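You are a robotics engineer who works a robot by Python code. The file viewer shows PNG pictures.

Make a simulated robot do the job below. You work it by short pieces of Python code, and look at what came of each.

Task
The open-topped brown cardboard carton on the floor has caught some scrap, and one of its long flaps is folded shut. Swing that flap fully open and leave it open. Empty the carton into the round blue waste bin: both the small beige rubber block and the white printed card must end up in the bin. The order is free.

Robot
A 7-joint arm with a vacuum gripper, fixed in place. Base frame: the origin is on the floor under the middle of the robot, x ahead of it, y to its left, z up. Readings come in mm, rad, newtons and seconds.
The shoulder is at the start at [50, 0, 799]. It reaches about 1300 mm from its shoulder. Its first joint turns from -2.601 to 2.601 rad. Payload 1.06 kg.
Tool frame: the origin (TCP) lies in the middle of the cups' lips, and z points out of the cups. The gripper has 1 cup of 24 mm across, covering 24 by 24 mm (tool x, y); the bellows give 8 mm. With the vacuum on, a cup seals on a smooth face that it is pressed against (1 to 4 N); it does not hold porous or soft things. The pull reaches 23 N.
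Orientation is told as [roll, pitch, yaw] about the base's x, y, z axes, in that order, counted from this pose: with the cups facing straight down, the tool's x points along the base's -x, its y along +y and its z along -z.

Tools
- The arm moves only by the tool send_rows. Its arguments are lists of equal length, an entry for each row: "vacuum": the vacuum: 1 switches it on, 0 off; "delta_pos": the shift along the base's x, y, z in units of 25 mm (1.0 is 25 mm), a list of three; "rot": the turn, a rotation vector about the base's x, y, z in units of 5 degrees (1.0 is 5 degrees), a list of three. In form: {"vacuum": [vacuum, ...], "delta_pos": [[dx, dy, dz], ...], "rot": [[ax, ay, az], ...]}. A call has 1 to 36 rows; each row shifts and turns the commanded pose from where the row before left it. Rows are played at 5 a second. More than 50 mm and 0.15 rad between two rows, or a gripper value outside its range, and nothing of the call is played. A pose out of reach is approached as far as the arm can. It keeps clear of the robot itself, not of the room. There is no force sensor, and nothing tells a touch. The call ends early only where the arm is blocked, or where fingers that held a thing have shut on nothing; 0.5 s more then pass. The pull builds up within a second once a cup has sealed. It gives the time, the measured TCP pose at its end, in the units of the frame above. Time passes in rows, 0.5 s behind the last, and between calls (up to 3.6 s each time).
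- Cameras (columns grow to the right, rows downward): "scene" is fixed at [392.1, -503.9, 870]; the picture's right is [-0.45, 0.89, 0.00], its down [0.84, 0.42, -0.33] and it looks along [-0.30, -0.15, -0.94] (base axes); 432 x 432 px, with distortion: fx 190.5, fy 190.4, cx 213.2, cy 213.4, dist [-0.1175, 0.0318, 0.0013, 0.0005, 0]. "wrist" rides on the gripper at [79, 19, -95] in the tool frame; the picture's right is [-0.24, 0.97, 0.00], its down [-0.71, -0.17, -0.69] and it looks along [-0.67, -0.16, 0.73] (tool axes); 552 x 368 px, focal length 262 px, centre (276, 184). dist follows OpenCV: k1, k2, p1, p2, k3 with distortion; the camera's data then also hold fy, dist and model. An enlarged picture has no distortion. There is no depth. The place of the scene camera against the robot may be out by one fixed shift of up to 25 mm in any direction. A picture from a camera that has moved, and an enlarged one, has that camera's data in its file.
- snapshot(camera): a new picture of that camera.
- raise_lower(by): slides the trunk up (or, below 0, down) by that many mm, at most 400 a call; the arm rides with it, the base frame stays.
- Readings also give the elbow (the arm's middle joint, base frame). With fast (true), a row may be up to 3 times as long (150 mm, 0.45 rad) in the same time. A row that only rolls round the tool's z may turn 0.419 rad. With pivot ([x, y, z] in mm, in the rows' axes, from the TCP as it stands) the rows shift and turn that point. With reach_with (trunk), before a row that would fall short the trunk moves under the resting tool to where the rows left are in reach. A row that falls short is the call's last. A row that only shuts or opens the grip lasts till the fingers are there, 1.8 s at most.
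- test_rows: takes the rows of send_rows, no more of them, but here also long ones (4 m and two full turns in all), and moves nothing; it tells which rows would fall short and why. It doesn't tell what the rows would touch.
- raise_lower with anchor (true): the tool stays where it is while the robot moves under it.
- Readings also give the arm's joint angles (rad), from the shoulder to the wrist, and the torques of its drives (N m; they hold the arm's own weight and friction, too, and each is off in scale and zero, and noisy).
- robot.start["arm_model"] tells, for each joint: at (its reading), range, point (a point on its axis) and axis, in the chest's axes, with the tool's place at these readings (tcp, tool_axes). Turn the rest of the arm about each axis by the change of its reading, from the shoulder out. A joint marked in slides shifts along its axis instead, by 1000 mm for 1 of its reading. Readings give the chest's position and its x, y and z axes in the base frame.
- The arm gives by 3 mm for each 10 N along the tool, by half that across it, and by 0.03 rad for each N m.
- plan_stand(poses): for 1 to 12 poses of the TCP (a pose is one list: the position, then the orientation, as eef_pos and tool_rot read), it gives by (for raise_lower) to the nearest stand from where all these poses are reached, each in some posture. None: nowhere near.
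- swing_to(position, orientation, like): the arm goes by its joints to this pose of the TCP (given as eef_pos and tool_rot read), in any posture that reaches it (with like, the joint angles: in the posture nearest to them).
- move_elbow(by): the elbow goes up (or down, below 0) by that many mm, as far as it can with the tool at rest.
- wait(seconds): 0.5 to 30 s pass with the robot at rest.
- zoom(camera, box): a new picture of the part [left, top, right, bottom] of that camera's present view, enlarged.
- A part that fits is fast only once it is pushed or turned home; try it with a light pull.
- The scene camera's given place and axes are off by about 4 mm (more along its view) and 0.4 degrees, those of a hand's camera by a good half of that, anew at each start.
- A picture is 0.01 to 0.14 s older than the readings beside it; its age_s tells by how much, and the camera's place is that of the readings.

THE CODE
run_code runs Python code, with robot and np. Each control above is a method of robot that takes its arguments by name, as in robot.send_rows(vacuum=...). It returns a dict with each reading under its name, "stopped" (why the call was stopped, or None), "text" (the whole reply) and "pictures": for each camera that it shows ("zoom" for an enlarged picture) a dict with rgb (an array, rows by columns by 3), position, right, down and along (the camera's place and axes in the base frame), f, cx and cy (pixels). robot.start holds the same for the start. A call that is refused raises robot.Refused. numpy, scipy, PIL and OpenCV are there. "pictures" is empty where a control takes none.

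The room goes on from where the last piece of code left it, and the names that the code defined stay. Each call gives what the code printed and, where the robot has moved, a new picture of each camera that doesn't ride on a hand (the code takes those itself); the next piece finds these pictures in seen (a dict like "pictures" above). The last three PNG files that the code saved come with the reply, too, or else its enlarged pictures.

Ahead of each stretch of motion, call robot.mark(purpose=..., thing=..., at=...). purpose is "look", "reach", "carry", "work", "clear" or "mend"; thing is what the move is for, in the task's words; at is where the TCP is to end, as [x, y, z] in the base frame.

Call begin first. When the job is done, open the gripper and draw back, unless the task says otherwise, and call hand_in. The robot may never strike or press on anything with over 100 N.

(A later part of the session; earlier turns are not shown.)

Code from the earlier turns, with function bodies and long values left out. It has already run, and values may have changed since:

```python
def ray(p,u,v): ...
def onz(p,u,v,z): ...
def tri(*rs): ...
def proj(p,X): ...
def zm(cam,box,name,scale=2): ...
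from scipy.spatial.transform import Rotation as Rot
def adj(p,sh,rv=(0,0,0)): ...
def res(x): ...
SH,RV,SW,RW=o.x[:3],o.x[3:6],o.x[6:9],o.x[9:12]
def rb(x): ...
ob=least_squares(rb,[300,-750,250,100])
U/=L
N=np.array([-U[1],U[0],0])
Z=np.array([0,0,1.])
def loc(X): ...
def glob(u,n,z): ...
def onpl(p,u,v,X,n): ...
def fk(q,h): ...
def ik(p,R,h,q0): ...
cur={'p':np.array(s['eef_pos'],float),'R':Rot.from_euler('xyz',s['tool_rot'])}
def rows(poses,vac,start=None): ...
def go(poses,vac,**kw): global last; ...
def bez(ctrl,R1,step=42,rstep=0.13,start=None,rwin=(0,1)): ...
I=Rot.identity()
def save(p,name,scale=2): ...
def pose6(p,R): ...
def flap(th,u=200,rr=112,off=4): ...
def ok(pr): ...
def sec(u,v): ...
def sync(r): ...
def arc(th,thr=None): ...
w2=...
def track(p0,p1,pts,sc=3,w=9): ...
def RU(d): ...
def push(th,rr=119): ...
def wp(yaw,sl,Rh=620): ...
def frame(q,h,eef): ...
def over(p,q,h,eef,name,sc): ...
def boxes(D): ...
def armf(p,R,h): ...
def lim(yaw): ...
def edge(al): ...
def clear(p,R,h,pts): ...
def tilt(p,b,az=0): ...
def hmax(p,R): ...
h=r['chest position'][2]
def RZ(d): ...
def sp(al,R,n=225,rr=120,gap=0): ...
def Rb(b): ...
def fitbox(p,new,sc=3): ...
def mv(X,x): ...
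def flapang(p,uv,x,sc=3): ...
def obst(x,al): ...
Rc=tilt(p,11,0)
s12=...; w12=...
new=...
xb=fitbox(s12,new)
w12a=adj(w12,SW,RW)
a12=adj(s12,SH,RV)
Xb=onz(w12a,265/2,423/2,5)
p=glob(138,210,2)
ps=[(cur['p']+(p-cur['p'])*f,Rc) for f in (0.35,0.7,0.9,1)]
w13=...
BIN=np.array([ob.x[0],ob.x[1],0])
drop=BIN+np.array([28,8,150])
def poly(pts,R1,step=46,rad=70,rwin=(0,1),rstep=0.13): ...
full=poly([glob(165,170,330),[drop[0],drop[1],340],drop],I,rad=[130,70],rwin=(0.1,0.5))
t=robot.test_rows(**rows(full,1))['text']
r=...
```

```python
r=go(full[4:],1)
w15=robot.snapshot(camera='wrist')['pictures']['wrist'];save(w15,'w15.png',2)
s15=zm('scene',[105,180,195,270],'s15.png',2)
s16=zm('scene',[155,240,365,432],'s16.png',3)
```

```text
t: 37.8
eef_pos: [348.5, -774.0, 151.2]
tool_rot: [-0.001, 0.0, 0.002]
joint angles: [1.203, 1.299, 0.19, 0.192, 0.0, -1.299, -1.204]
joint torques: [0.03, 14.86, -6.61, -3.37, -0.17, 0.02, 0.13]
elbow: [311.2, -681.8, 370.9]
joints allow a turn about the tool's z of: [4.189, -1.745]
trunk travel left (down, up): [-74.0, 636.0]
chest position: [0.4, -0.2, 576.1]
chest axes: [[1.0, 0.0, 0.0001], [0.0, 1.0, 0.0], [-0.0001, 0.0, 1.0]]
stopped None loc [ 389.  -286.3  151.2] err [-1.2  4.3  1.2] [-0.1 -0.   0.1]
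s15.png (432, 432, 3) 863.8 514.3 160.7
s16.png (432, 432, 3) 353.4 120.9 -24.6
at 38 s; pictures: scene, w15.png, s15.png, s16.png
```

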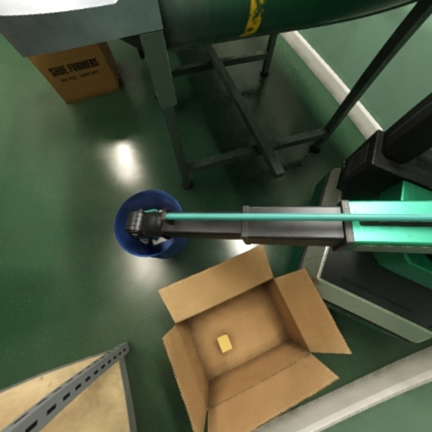

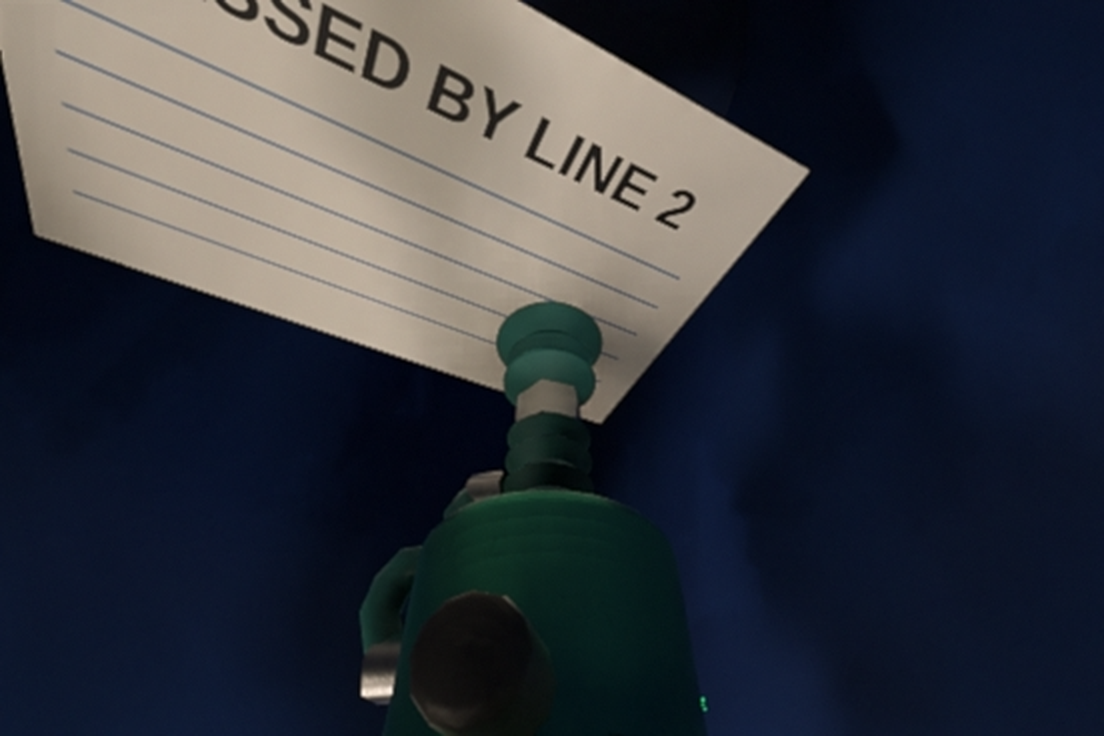

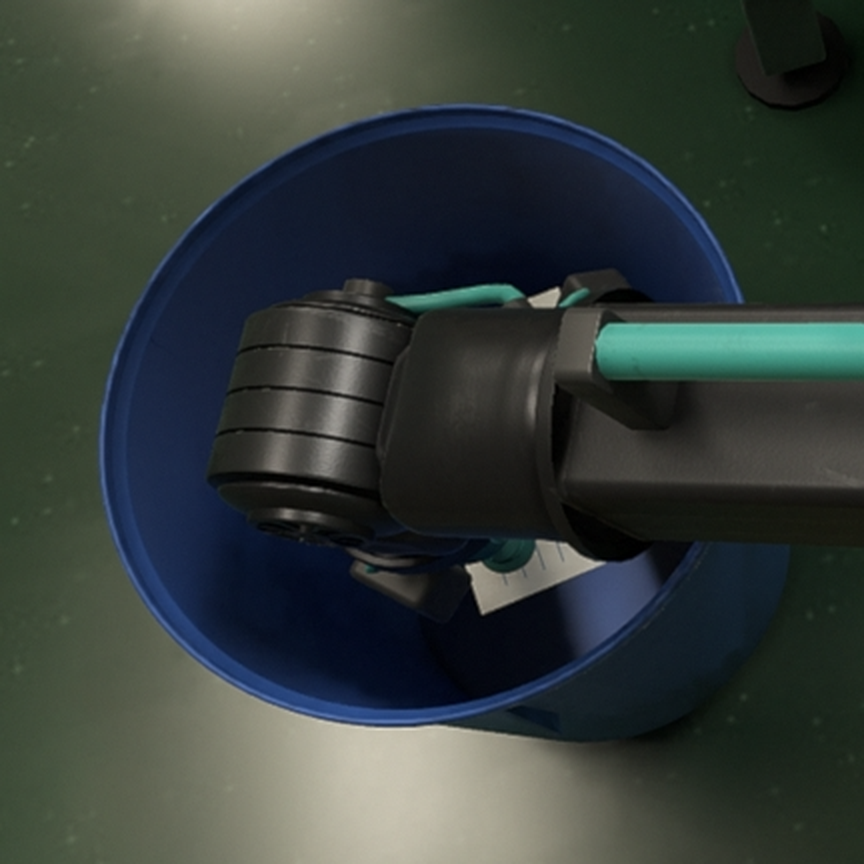

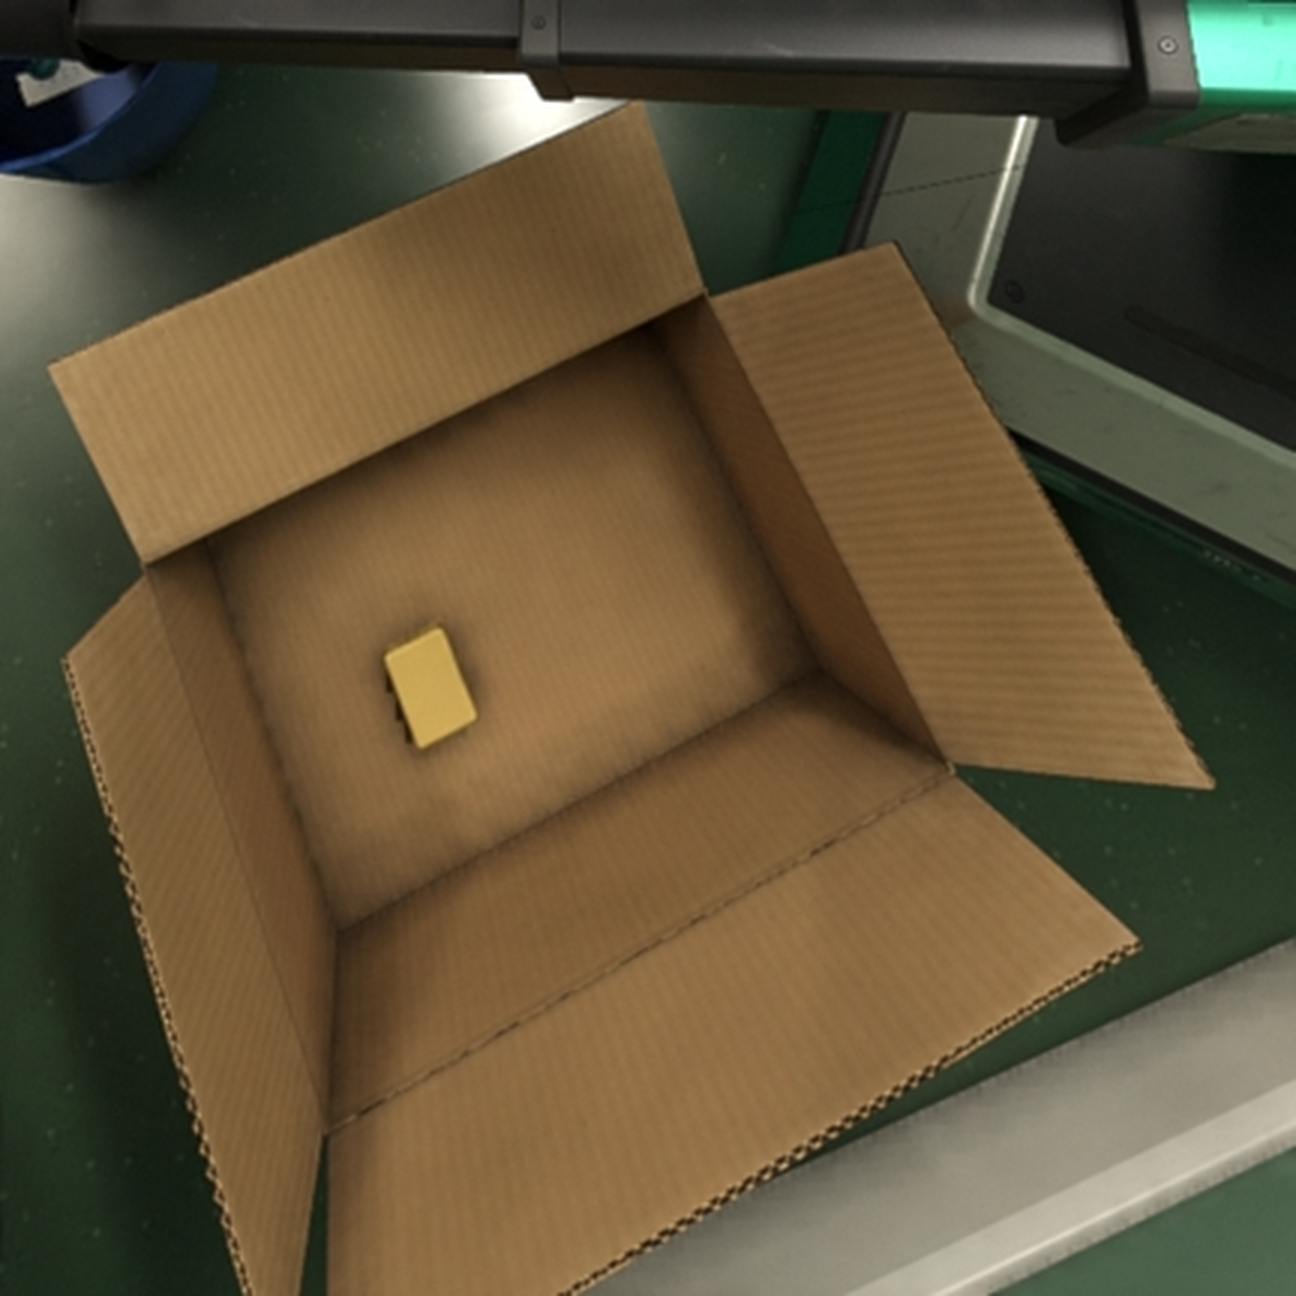

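```python
robot.mark(purpose='clear',thing='the white printed card',at=cur['p'].tolist())
r=go([(cur['p'].copy(),I)],0)
w17=robot.snapshot(camera='wrist')['pictures']['wrist'];save(w17,'w17.png',2)
blk=onz(adj(s16,SH,RV),430.5/3,686/3,27);print(loc(blk))
g=w17['rgb'][60:100,30:120].mean();print('brightness where the card was',g,w15['rgb'][60:100,30:120].mean())
blk=blk+U*1.0-N*0.5
E_,O_,Lf=obst(xb,31)
full=poly([[drop[0],drop[1],310],glob(262,150,300),blk+Z*70,blk+Z*25],I,rad=[55,120,30])
for x in full: print(loc(x[0]).round(),round(clear(*x,h,E_)),round(clear(*x,h,O_)))
t=robot.test_rows(**rows(full+[(blk-Z*6,I)],0))['text'];print(t,clear(blk-Z*4,I,h,E_))
if 'every row' in t and g<80:
    robot.mark(purpose='reach',thing='the small beige rubber block',at=blk.tolist())
    r=go(full,0)
    w18=robot.snapshot(camera='wrist')['pictures']['wrist'];save(w18,'w18.png',2)
```

```text
t: 38.5
eef_pos: [348.0, -773.6, 151.9]
tool_rot: [-0.001, 0.0, 0.002]
joint angles: [1.203, 1.3, 0.19, 0.19, 0.0, -1.299, -1.204]
joint torques: [0.46, 24.59, -9.48, -6.25, -0.18, -0.05, 0.14]
elbow: [313.7, -684.4, 372.8]
joints allow a turn about the tool's z of: [4.189, -1.745]
trunk travel left (down, up): [-74.0, 636.0]
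chest position: [0.4, -0.3, 576.0]
chest axes: [[1.0, 0.0, 0.0], [0.0, 1.0, 0.0001], [0.0, -0.0001, 1.0]]
stopped None loc [ 388.3 -286.3  151.9] err [-1.7  4.7  1.9] [-0.1 -0.   0.1]
[261.15048264 185.98613741  27.        ]
brightness where the card was 30.25888888888889 156.55074074074074
[ 393. -289.  164.] 149 340
[ 393. -289.  195.] 160 345
[ 393. -289.  240.] 176 352
[ 391. -283.  285.] 193 359
[ 381. -248.  308.] 200 354
[ 368. -205.  308.] 198 341
[ 355. -161.  307.] 196 328
[ 342. -118.  306.] 195 313
[329. -75. 305.] 193 297
[316. -31. 304.] 192 281
[303.  12. 303.] 190 265
[290.  55. 301.] 189 248
[278.  98. 291.] 183 211
[268. 134. 268.] 171 165
[263. 159. 230.] 153 123
[262. 170. 187.] 134 98
[262. 178. 142.] 112 86
[262. 184.  97.] 88 76
[262. 185.  66.] 72 72
[262. 185.  52.] 65 70
every row is in reach 50.38896479752892
t: 43.0
eef_pos: [593.2, -349.3, 55.5]
tool_rot: [-0.001, 0.0, 0.002]
joint angles: [0.572, 1.101, 0.122, 0.122, -0.002, -1.101, -0.574]
joint torques: [0.22, 18.8, -16.4, -11.04, -0.14, -0.08, 0.16]
elbow: [516.6, -299.4, 292.8]
joints allow a turn about the tool's z of: [3.491, -2.443]
trunk travel left (down, up): [-74.0, 636.0]
chest position: [0.4, -0.2, 576.1]
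chest axes: [[1.0, 0.0, 0.0], [0.0, 1.0, 0.0], [0.0, 0.0, 1.0]]
stopped None loc [262.1 187.2  55.5] err [1.2 1.2 3.5] [-0.1 -0.   0.1]
at 43 s; pictures: scene, w17.png, w18.png
```

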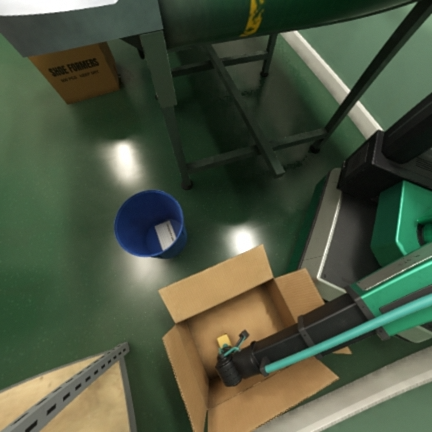

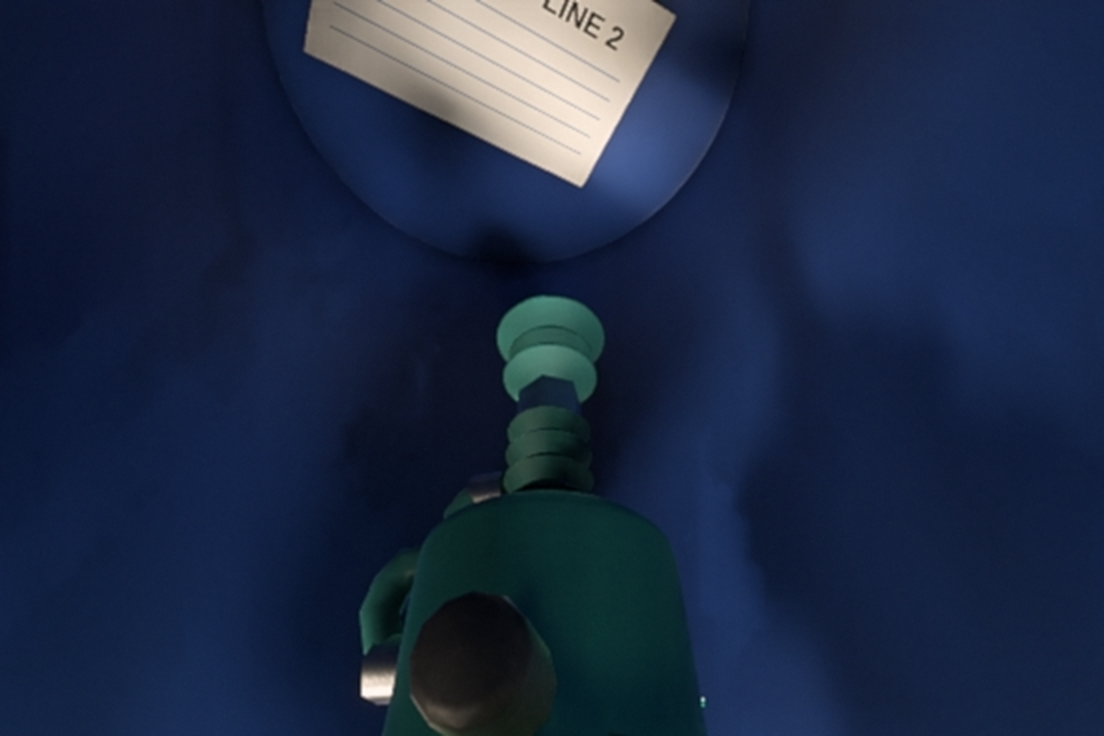

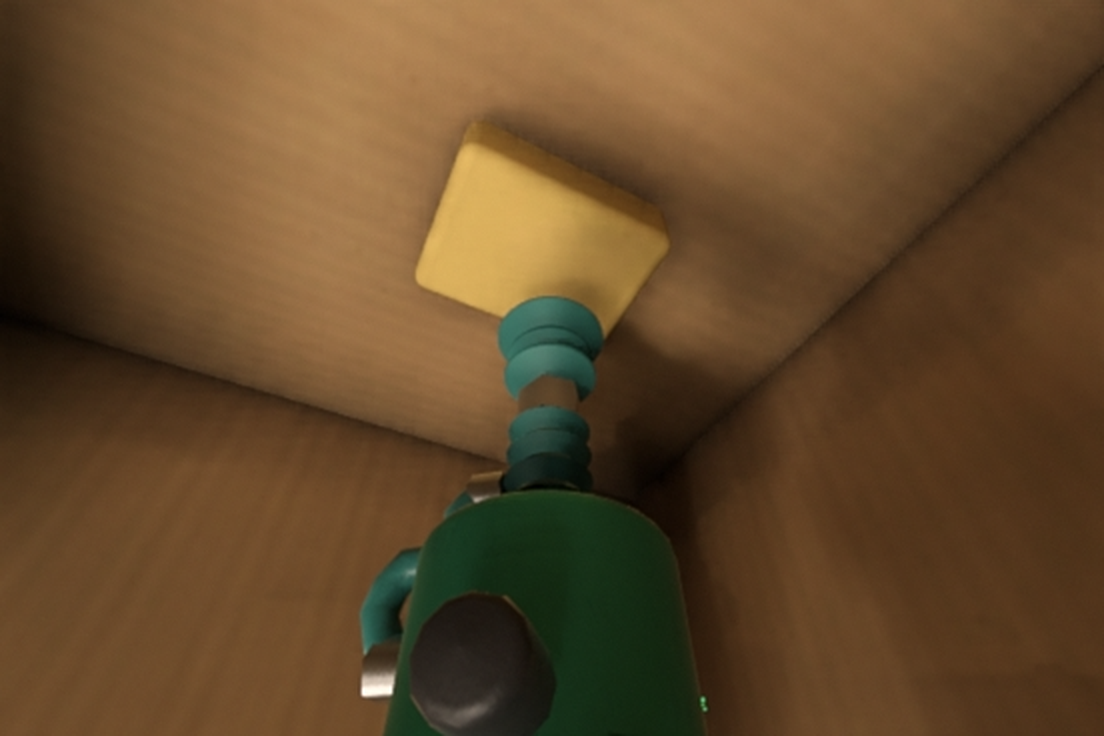

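```python
w18a=adj(w18,SW,RW);w13a=adj(w13,SW,RW)
X,e=tri(ray(w18a,414/2,280/2),ray(w12a,213/2,543/2),ray(w13a,134/2,667/2));print(loc(X),e)
zt=X[2]
c=(onz(w18a,414/2,280/2,zt)+onz(w18a,672/2,243/2,zt))/2;print(loc(c))
assert 22<zt<33
cur['p']=np.array(r['eef_pos'],float)
p=c-Z*3.5
ps=[(cur['p']+(p-cur['p'])*f,I) for f in (0.45,0.85,1)]
robot.mark(purpose='reach',thing='the small beige rubber block',at=p.tolist())
r=go(ps,[0,1,1])
w19=robot.snapshot(camera='wrist')['pictures']['wrist'];save(w19,'w19.png',2)
```

```text
[283.35919172 155.1912114   29.4839985 ] [0.09891440731765469, 0.33046603745472836, 0.428879355148966]
[260.01895951 182.08672385  29.4839985 ]
t: 43.8
eef_pos: [586.6, -351.0, 27.2]
tool_rot: [-0.001, -0.002, 0.002]
joint angles: [0.579, 1.065, 0.126, 0.127, 0.0, -1.063, -0.579]
joint torques: [-0.28, -0.44, -3.36, 2.3, -0.19, 0.03, 0.17]
elbow: [511.2, -301.2, 267.8]
joints allow a turn about the tool's z of: [3.491, -2.443]
trunk travel left (down, up): [-74.0, 636.0]
chest position: [0.2, -0.1, 576.2]
chest axes: [[1.0, 0.0, 0.0004], [0.0, 1.0, -0.0003], [-0.0004, 0.0003, 1.0]]
stopped None loc [258.7 181.3  27.2] err [-1.5  0.4  1.2] [-0.1 -0.1  0.1]
at 44 s; pictures: scene, w19.png
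```

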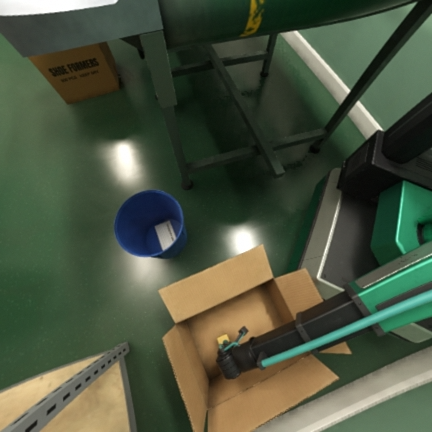

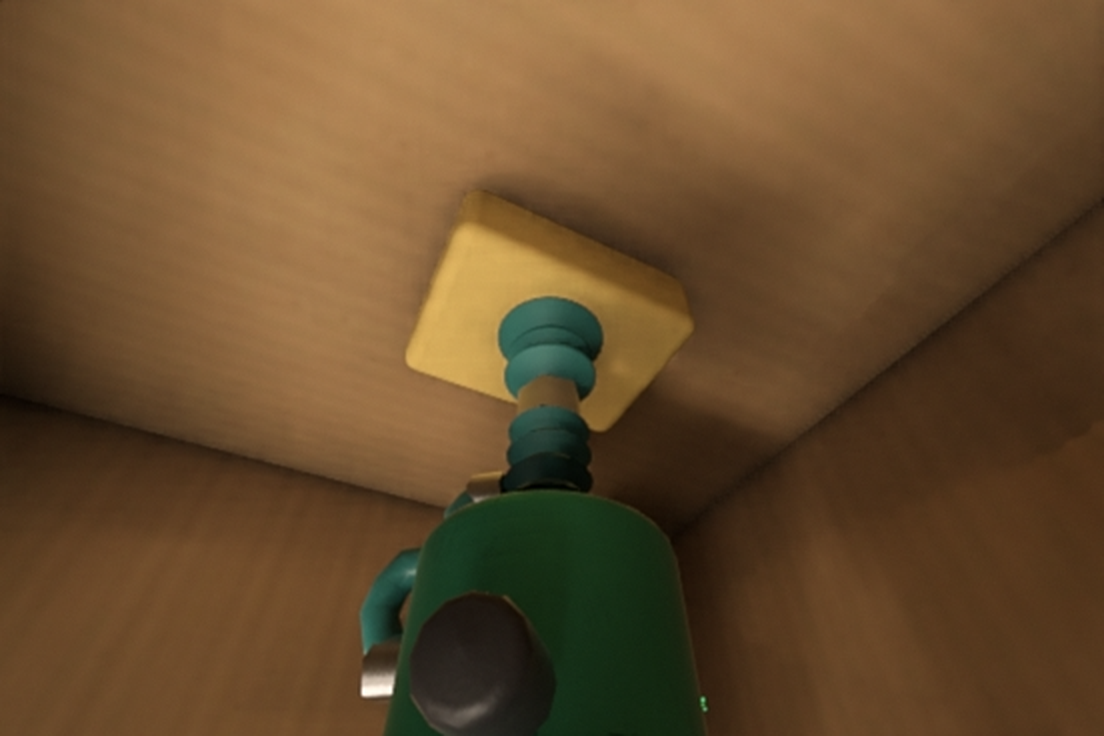

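```python
wz=zm('wrist',[195,90,355,225],'wz.png',2)
w19a=adj(w19,SW,RW)
X,e=tri(ray(w18a,414/2,280/2),ray(w12a,213/2,543/2),ray(w13a,134/2,667/2),ray(w19a,403/2,363/2));print(loc(X),e)
X,e=tri(ray(w18a,672/2,243/2),ray(w19a,696/2,326/2));print(loc(X),e)
for w in (w18,w19,w2,w13):
    g=w['rgb'][142:158,272:279].astype(float).mean(1);print(np.round(g[:,0]-g[:,2]))
```

```text
wz.png (368, 552, 3) 713.0 278.7 256.2
[283.39059676 155.01273642  29.29769987] [0.3043847013017605, 0.5258468366599528, 0.2763600813351444, 0.645340155164094]
[238.2570409  211.41188293  24.70393999] [0.1202157811279658, 0.12021578112810094]
[102. 100. 100.  99.  92.  68.  27. -11. -28. -33. -33. -33. -32. -31.
 -30. -29.]
[111. 110. 110. 109. 104.  85.  47.   6. -19. -27. -28. -27. -27. -27.
 -26. -26.]
[ 88.  88.  88.  87.  86.  83.  70.  40.   5. -19. -28. -30. -30. -30.
 -30. -29.]
[ 30.  29.  27.  22.  16.  13.  15.  18.  17.   8.  -8. -20. -24. -25.
 -25. -24.]
at 44 s; pictures: wz.png
```

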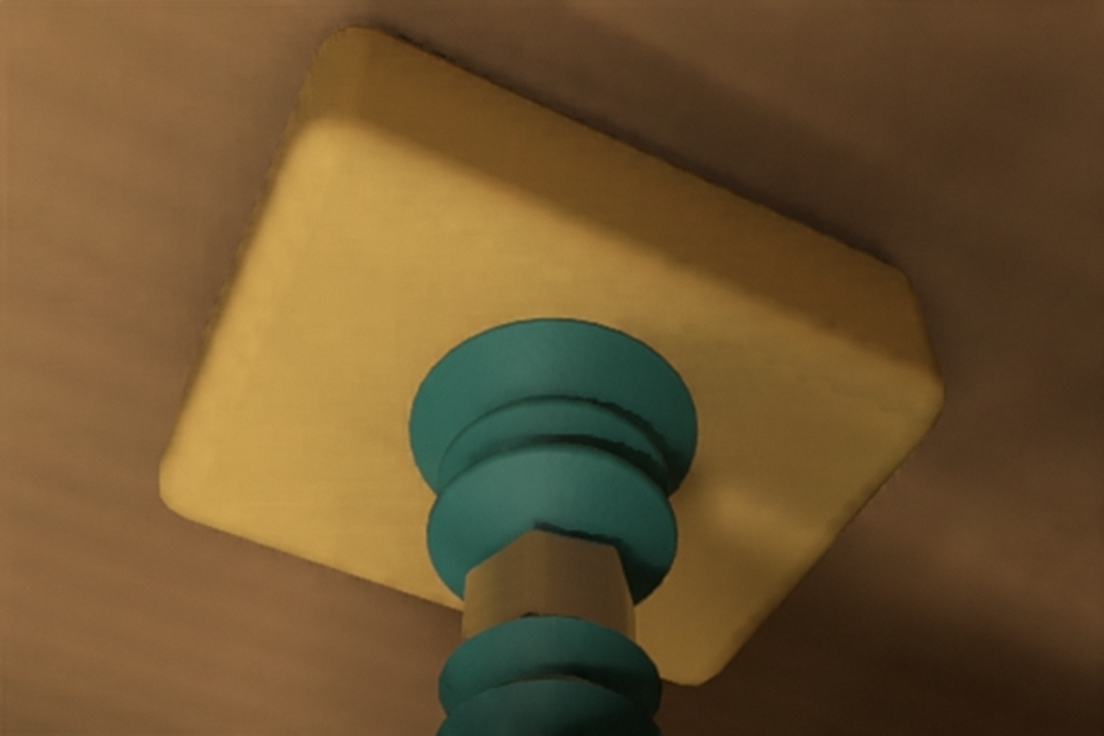

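```python
p=cur['p']-Z*3
robot.mark(purpose='reach',thing='the small beige rubber block',at=p.tolist())
r=go([(p,I)],1)
w20=robot.snapshot(camera='wrist')['pictures']['wrist'];save(w20,'w20.png',2)
g=w20['rgb'][142:158,272:279].astype(float).mean(1);g=g[:,0]-g[:,2];print(g.round())
drop=BIN+np.array([22,-5,115])
if g[7]>25:
    full=poly([glob(262,165,325),[drop[0],drop[1],335],drop],I,rad=[125,55])
    t=robot.test_rows(**rows(full,1))['text'];print(t)
    for x in full: print(loc(x[0]).round())
    if 'every row' in t:
        robot.mark(purpose='carry',thing='the small beige rubber block',at=drop.tolist())
        r=go(full[:3],1)
        w21=robot.snapshot(camera='wrist')['pictures']['wrist'];save(w21,'w21.png',2)
```

```text
t: 44.2
eef_pos: [586.1, -350.9, 28.1]
tool_rot: [-0.003, -0.002, 0.002]
joint angles: [0.578, 1.063, 0.126, 0.127, -0.002, -1.061, -0.579]
joint torques: [-2.97, -5.9, 0.15, 5.84, 0.56, -0.04, 0.19]
elbow: [514.5, -303.2, 266.2]
joints allow a turn about the tool's z of: [3.491, -2.443]
trunk travel left (down, up): [-74.0, 636.0]
chest position: [0.0, -0.0, 576.3]
chest axes: [[1.0, -0.0002, 0.0008], [0.0002, 1.0, -0.0005], [-0.0008, 0.0005, 1.0]]
stopped None loc [258.3 181.   28.1] err [-2.   0.5  5.1] [-0.2 -0.1  0.1]
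[ 98.  98.  97.  97.  98.  92.  71.  33.  -2. -20. -24. -24. -24. -24.
 -23. -23.]
every row is in reach
[260. 181.  36.]
[260. 180.  68.]
[261. 177. 113.]
[261. 174. 158.]
[261. 172. 203.]
[263. 164. 247.]
[268. 144. 286.]
[278. 110. 313.]
[290.  69. 326.]
[303.  25. 328.]
[315. -18. 329.]
[328. -61. 330.]
[ 340. -104.  331.]
[ 353. -147.  332.]
[ 365. -190.  333.]
[ 378. -234.  334.]
[ 390. -276.  329.]
[ 397. -301.  295.]
[ 398. -302.  250.]
[ 398. -302.  205.]
[ 398. -302.  160.]
[ 398. -302.  128.]
[ 398. -302.  115.]
t: 45.2
eef_pos: [583.5, -351.5, 112.5]
tool_rot: [0.001, 0.0, 0.002]
joint angles: [0.583, 1.169, 0.106, 0.108, -0.002, -1.169, -0.585]
joint torques: [0.81, 3.7, -5.91, -1.07, -0.18, -0.15, 0.1]
elbow: [505.2, -302.9, 345.2]
joints allow a turn about the tool's z of: [3.491, -2.443]
trunk travel left (down, up): [-74.0, 636.0]
chest position: [0.4, -0.2, 576.0]
chest axes: [[1.0, 0.0002, 0.0], [-0.0002, 1.0, 0.0], [0.0, 0.0, 1.0]]
stopped None loc [256.8 178.8 112.5] err [-1.4  3.9 -0.3] [0.1 0.  0.1]
at 45 s; pictures: scene, w20.png, w21.png
```

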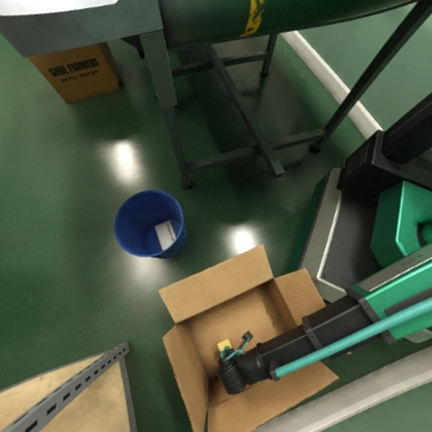

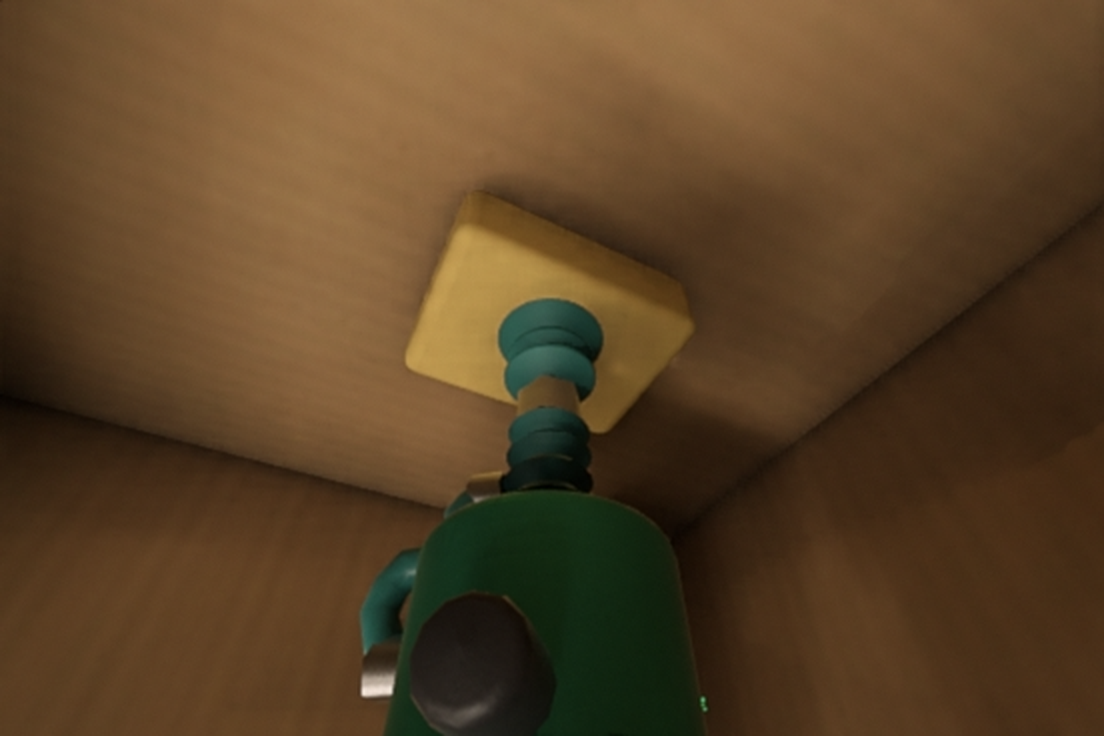

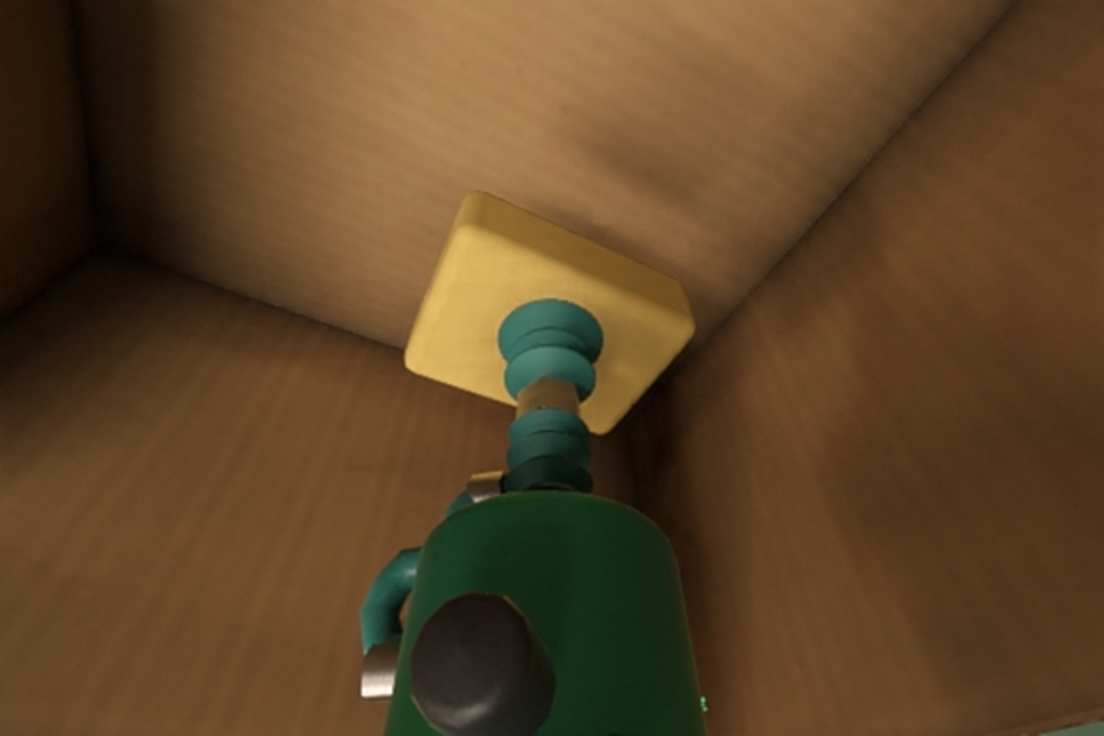

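```python
r=go(full[3:],1)
w22=robot.snapshot(camera='wrist')['pictures']['wrist']
if r['stopped'] is None and np.linalg.norm(np.array(r['eef_pos'])-drop)<12:
    robot.mark(purpose='clear',thing='the small beige rubber block',at=cur['p'].tolist())
    r=go([(cur['p'].copy(),I)],0)
w23=robot.snapshot(camera='wrist')['pictures']['wrist'];save(w23,'w23.png',2)
s23=zm('scene',[155,240,365,432],'s23.png',3)
```

```text
t: 49.5
eef_pos: [343.3, -786.7, 112.3]
tool_rot: [-0.001, 0.0, 0.002]
joint angles: [1.215, 1.26, 0.201, 0.201, 0.0, -1.258, -1.216]
joint torques: [0.74, 4.94, -4.63, -0.85, -0.15, 0.03, 0.12]
elbow: [310.4, -698.1, 335.9]
joints allow a turn about the tool's z of: [4.189, -1.745]
trunk travel left (down, up): [-74.0, 636.0]
chest position: [0.4, -0.3, 576.0]
chest axes: [[1.0, 0.0, 0.0], [0.0, 1.0, 0.0002], [0.0, -0.0002, 1.0]]
stopped None loc [ 394.3 -298.9  112.3] err [-0.4  4.6 -2.7] [-0.1 -0.   0.1]
t: 50.3
eef_pos: [343.2, -786.6, 112.5]
tool_rot: [-0.001, 0.0, 0.002]
joint angles: [1.215, 1.26, 0.201, 0.201, 0.0, -1.258, -1.216]
joint torques: [0.31, 25.02, -11.14, -7.27, -0.15, -0.06, 0.11]
elbow: [310.4, -698.1, 335.9]
joints allow a turn about the tool's z of: [4.189, -1.745]
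trunk travel left (down, up): [-74.0, 636.0]
chest position: [0.4, -0.3, 576.1]
chest axes: [[1.0, 0.0, 0.0], [0.0, 1.0, 0.0001], [0.0, -0.0001, 1.0]]
stopped None loc [ 394.1 -298.9  112.5] err [-0.5  4.7 -2.5] [-0.1 -0.   0.1]
s23.png (432, 432, 3) 353.4 120.9 -24.6
at 50 s; pictures: scene, w23.png, s23.png
```

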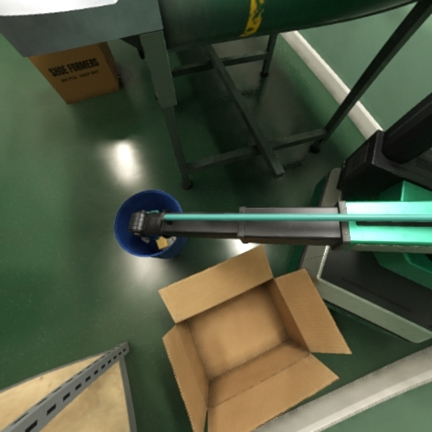

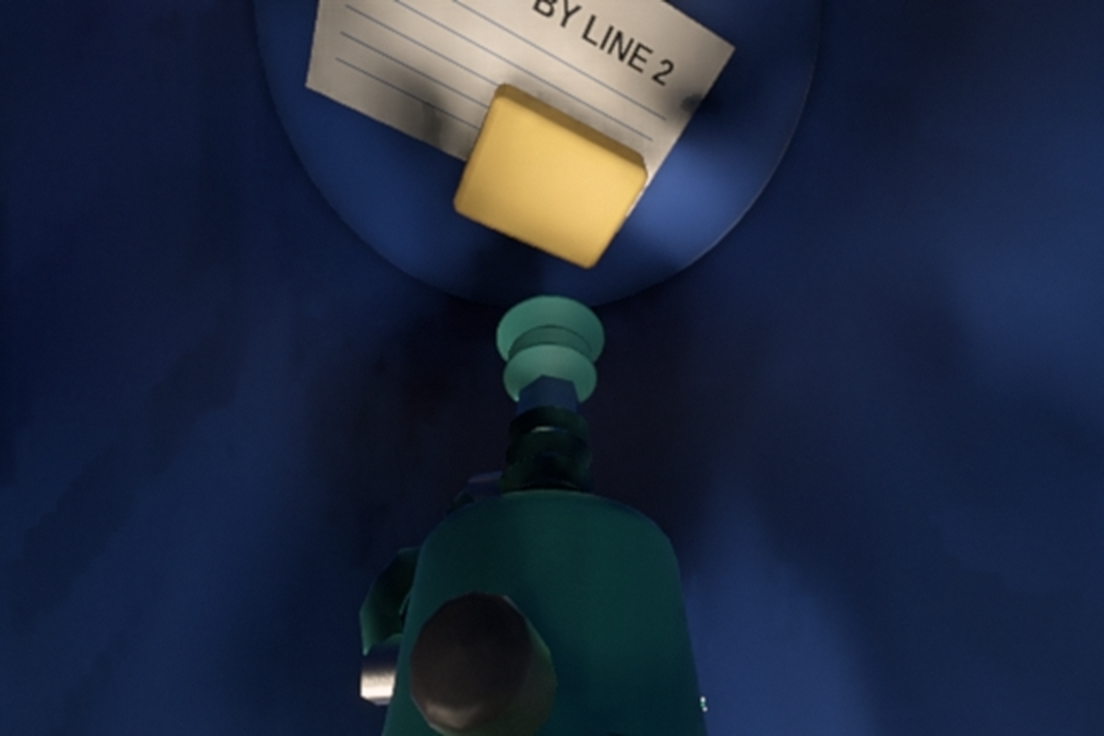

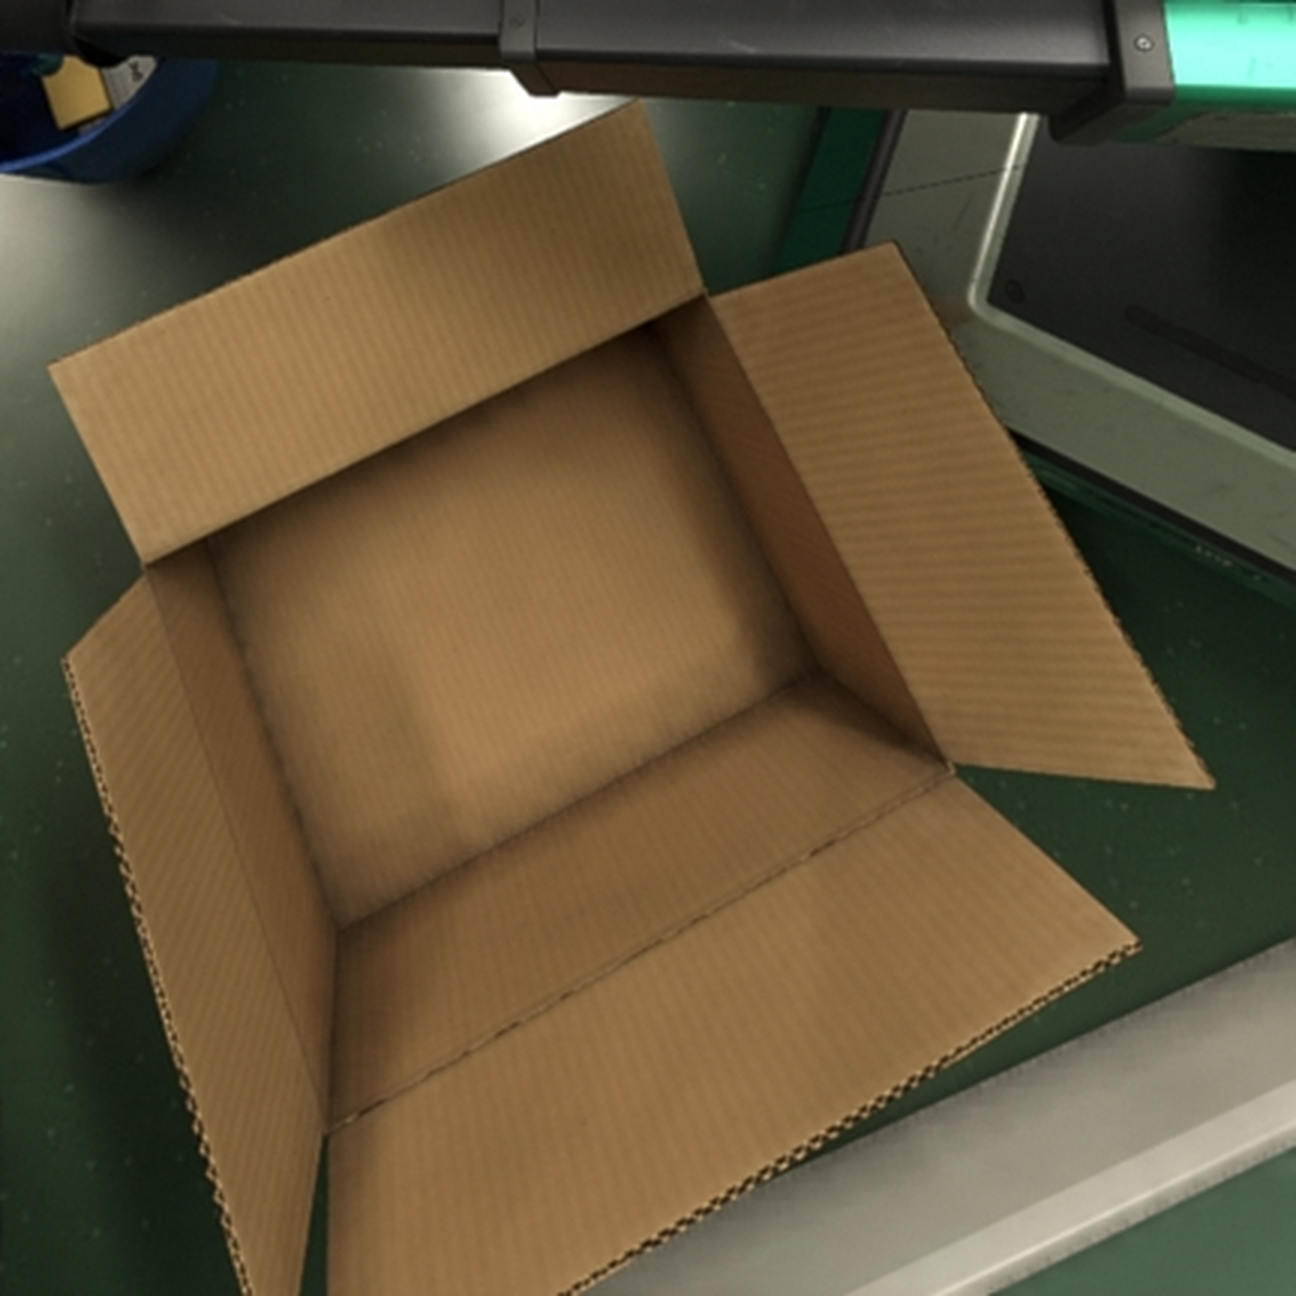

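```python
new={'hA':(705,291),'hB':(144,564),'E':(953,768),'F':(327,1132),'tipB':(47,367),'fsh':(65,661)}
xb2=fitbox(s23,new);xb2=xb.copy();xb2[2:5]=0
print(flapang(s23,(896,242),xb2),flapang(s23,(1215,788),xb2))
U2=Rot.from_rotvec(xb2[3:]).apply(U);N2=np.cross(Z,U2)
def g2(u,n,z): return mv(glob(u,n,z),xb2)
def hook(al,R,gap=0,dz=0,n=228):
    t=np.radians(al);return (g2(1-137*np.sin(t)-12-gap,n,184+137*np.cos(t)-14+dz),R)
for hh in (740,765,790):
  for b in (30,36,42):
    Rh=Rot.from_rotvec(-U2*np.radians(b))*RZ(45)
    print(hh,b,[np.round(armf(*x,hh)[2:]).tolist() for x in (hook(31,Rh,4,34),hook(31,Rh,10,15),hook(31,Rh,9),hook(7,Rh))])
Rh=Rot.from_rotvec(-U2*np.radians(38))*RZ(45)
print(robot.plan_stand(poses=[pose6(*x) for x in (hook(31,Rh,9),hook(7,Rh))])['text'])
```

```text
shift [ 7.2 14.1  0.3] rot [-0.19  0.12  5.29] rms 1.01
(np.float64(31.601030951039107), np.float64(4.949284325902498), np.float64(1.9455708059902023e-24)) (np.float64(32.1603557942457), np.float64(265.8427855780054), np.float64(1.0985992510469899e-25))
740 30 [[456.0, 1.0, 33.0, 77.0], [463.0, 1.0, 36.0, 75.0], [472.0, 1.0, 37.0, 74.0], [503.0, 6.0, 32.0, 77.0]]
740 36 [[471.0, -0.0, 34.0, 82.0], [478.0, -1.0, 36.0, 80.0], [487.0, -1.0, 37.0, 79.0], [517.0, 4.0, 32.0, 81.0]]
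740 42 [[486.0, -2.0, 34.0, 87.0], [494.0, -3.0, 37.0, 85.0], [503.0, -3.0, 38.0, 84.0], [532.0, 3.0, 33.0, 86.0]]
765 30 [[470.0, 1.0, 36.0, 75.0], [478.0, 1.0, 38.0, 73.0], [488.0, 1.0, 40.0, 72.0], [517.0, 6.0, 34.0, 75.0]]
765 36 [[485.0, -0.0, 36.0, 80.0], [493.0, -1.0, 38.0, 78.0], [503.0, -1.0, 40.0, 77.0], [531.0, 4.0, 35.0, 79.0]]
765 42 [[501.0, -2.0, 37.0, 85.0], [509.0, -3.0, 39.0, 83.0], [519.0, -3.0, 40.0, 82.0], [546.0, 3.0, 35.0, 84.0]]
790 30 [[485.0, 1.0, 38.0, 73.0], [493.0, 1.0, 40.0, 71.0], [504.0, 1.0, 42.0, 70.0], [532.0, 6.0, 37.0, 73.0]]
790 36 [[500.0, -0.0, 39.0, 78.0], [509.0, -1.0, 41.0, 76.0], [519.0, -1.0, 42.0, 75.0], [546.0, 4.0, 37.0, 78.0]]
790 42 [[516.0, -2.0, 39.0, 83.0], [525.0, -3.0, 41.0, 82.0], [535.0, -3.0, 42.0, 81.0], [561.0, 3.0, 37.0, 82.0]]
by: 200.0
at 50 s; pictures: scene
```

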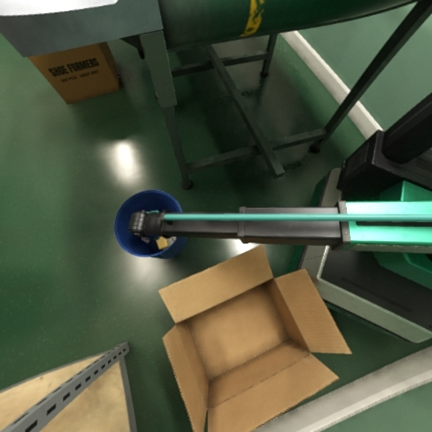

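```python
robot.mark(purpose='clear',thing='the round blue waste bin',at=(cur['p']+Z*190).tolist())
r=robot.raise_lower(by=192);print(r['text']);h=r['chest position'][2]
cur['p']=np.array(r['eef_pos'],float)
Rh=Rot.from_rotvec(-U2*np.radians(40))*RZ(55);nn=222
pre=hook(32,Rh,11,0,nn)[0]
full=poly([glob(200,60,335),g2(-10,nn-5,345),hook(32,Rh,13,50,nn)[0],pre],Rh,rad=[150,40,22],rwin=(0.1,0.82))
psh=[hook(x,Rh,0,0,nn) for x in (32,26,19,13,9,7)]
for x in full+psh: print(loc(x[0]).round(),np.round(armf(*x,h)[2:]))
t=robot.test_rows(**rows(full+psh,0))['text'];print(t)
if 'every row' in t:
    robot.mark(purpose='reach',thing="the carton's near short flap, to stand it up as it was",at=pre.tolist())
    r=go(full,0)
    w24=robot.snapshot(camera='wrist')['pictures']['wrist'];save(w24,'w24.png',2)
    s24=zm('scene',[155,240,365,432],'s24.png',3)
```

```text
t: 53.0
eef_pos: [341.4, -787.3, 304.6]
tool_rot: [-0.001, 0.0, 0.002]
joint angles: [1.215, 1.258, 0.201, 0.201, 0.0, -1.257, -1.216]
joint torques: [0.51, 25.22, -11.25, -7.25, -0.15, -0.1, 0.14]
elbow: [310.0, -699.0, 527.9]
trunk travel left (down, up): [-266.0, 444.0]
chest position: [0.4, 0.5, 769.3]
chest axes: [[1.0, 0.0, 0.0001], [0.0, 1.0, 0.0], [-0.0001, 0.0, 1.0]]
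[ 387. -289.  306.] [872.  69.  18.  72.]
[ 373. -262.  308.] [849.  68.  18.  72.]
[ 352. -223.  311.] [816.  66.  19.  71.]
[ 331. -185.  314.] [785.  63.  20.  71.]
[ 311. -146.  318.] [755.  59.  20.  70.]
[ 290. -108.  321.] [728.  56.  21.  70.]
[269. -69. 324.] [702.  52.  22.  71.]
[247. -31. 327.] [679.  48.  22.  71.]
[223.   5. 330.] [656.  43.  23.  72.]
[196.  40. 333.] [634.  39.  24.  73.]
[167.  73. 336.] [612.  34.  25.  74.]
[136. 104. 338.] [592.  29.  26.  76.]
[102. 132. 340.] [572.  24.  28.  77.]
[ 67. 158. 341.] [555.  18.  29.  79.]
[ 31. 184. 343.] [541.  12.  30.  82.]
[ -7. 205. 344.] [527.   7.  32.  84.]
[-50. 211. 341.] [504.   2.  34.  84.]
[-91. 210. 329.] [486.  -2.  37.  83.]
[-94. 210. 299.] [503.  -2.  40.  81.]
[-93. 210. 286.] [512.  -2.  41.  80.]
[-82. 211. 286.] [518.  -1.  40.  80.]
[-70. 212. 293.] [521.   0.  39.  80.]
[-54. 214. 300.] [527.   2.  38.  81.]
[-40. 215. 303.] [533.   3.  37.  82.]
[-31. 216. 305.] [538.   4.  36.  82.]
[-26. 216. 306.] [541.   4.  36.  82.]
would fall short: row 18 (row 18: joint 3, 4 at its end (1 is at the shoulder); short by 6.0 mm and 0.0 rad; another posture of the arm reaches the last pose; with reach_with the robot looks for a place from which the rows are in reach)
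at 53 s; pictures: scene
```

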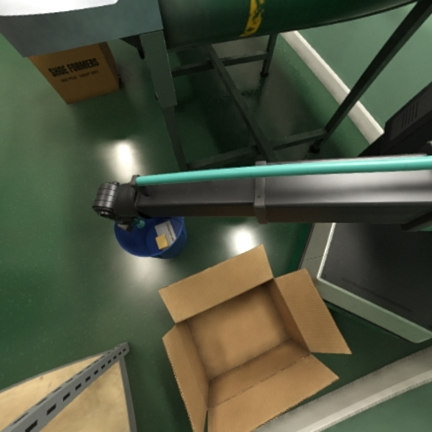

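```python
nn=228;Rh=Rot.from_rotvec(-U2*np.radians(41))*RZ(55)
pre=hook(32,Rh,11,0,nn)[0]
full=poly([glob(200,60,335),g2(-10,nn-5,342),hook(32,Rh,13,44,nn+3)[0],pre],Rh,rad=[150,40,22],rwin=(0.1,0.82))
psh=[hook(x,Rh,0,0,nn) for x in (32,26,19,13,9,7)]
for x in full[-6:]: print(loc(x[0]).round(),np.round(armf(*x,h)[2:]))
t=robot.test_rows(**rows(full+psh,0))['text'];print(t)
if 'every row' in t:
    robot.mark(purpose='reach',thing="the carton's near short flap, to stand it up as it was",at=pre.tolist())
    r=go(full,0)
    w24=robot.snapshot(camera='wrist')['pictures']['wrist'];save(w24,'w24.png',2)
    s24=zm('scene',[155,240,365,432],'s24.png',3)
```

```text
[ 34. 186. 341.] [547.  12.  31.  82.]
[ -3. 210. 341.] [535.   6.  32.  85.]
[-45. 219. 337.] [515.   2.  34.  85.]
[-88. 219. 328.] [496.  -2.  37.  84.]
[-94. 217. 299.] [509.  -3.  40.  82.]
[-94. 216. 286.] [518.  -3.  41.  81.]
every row is in reach
t: 57.5
eef_pos: [363.0, -77.5, 286.4]
tool_rot: [0.062, 0.713, 0.986]
joint angles: [-0.052, 0.862, 0.017, 0.019, -0.515, -1.41, -0.681]
joint torques: [0.73, 10.2, -23.52, -15.69, -0.34, -0.29, 0.09]
elbow: [366.1, 20.2, 497.8]
joints allow a turn about the tool's z of: [3.665, -2.269]
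trunk travel left (down, up): [-266.0, 444.0]
chest position: [0.4, 0.6, 769.4]
chest axes: [[1.0, 0.0, 0.0], [0.0, 1.0, 0.0], [0.0, 0.0, 1.0]]
stopped None loc [-92.8 216.9 286.4] err [1.3 0.2 0.2] [-0.2 -0.3  0.3]
s24.png (432, 432, 3) 353.4 120.9 -24.6
at 57 s; pictures: scene, w24.png, s24.png
```

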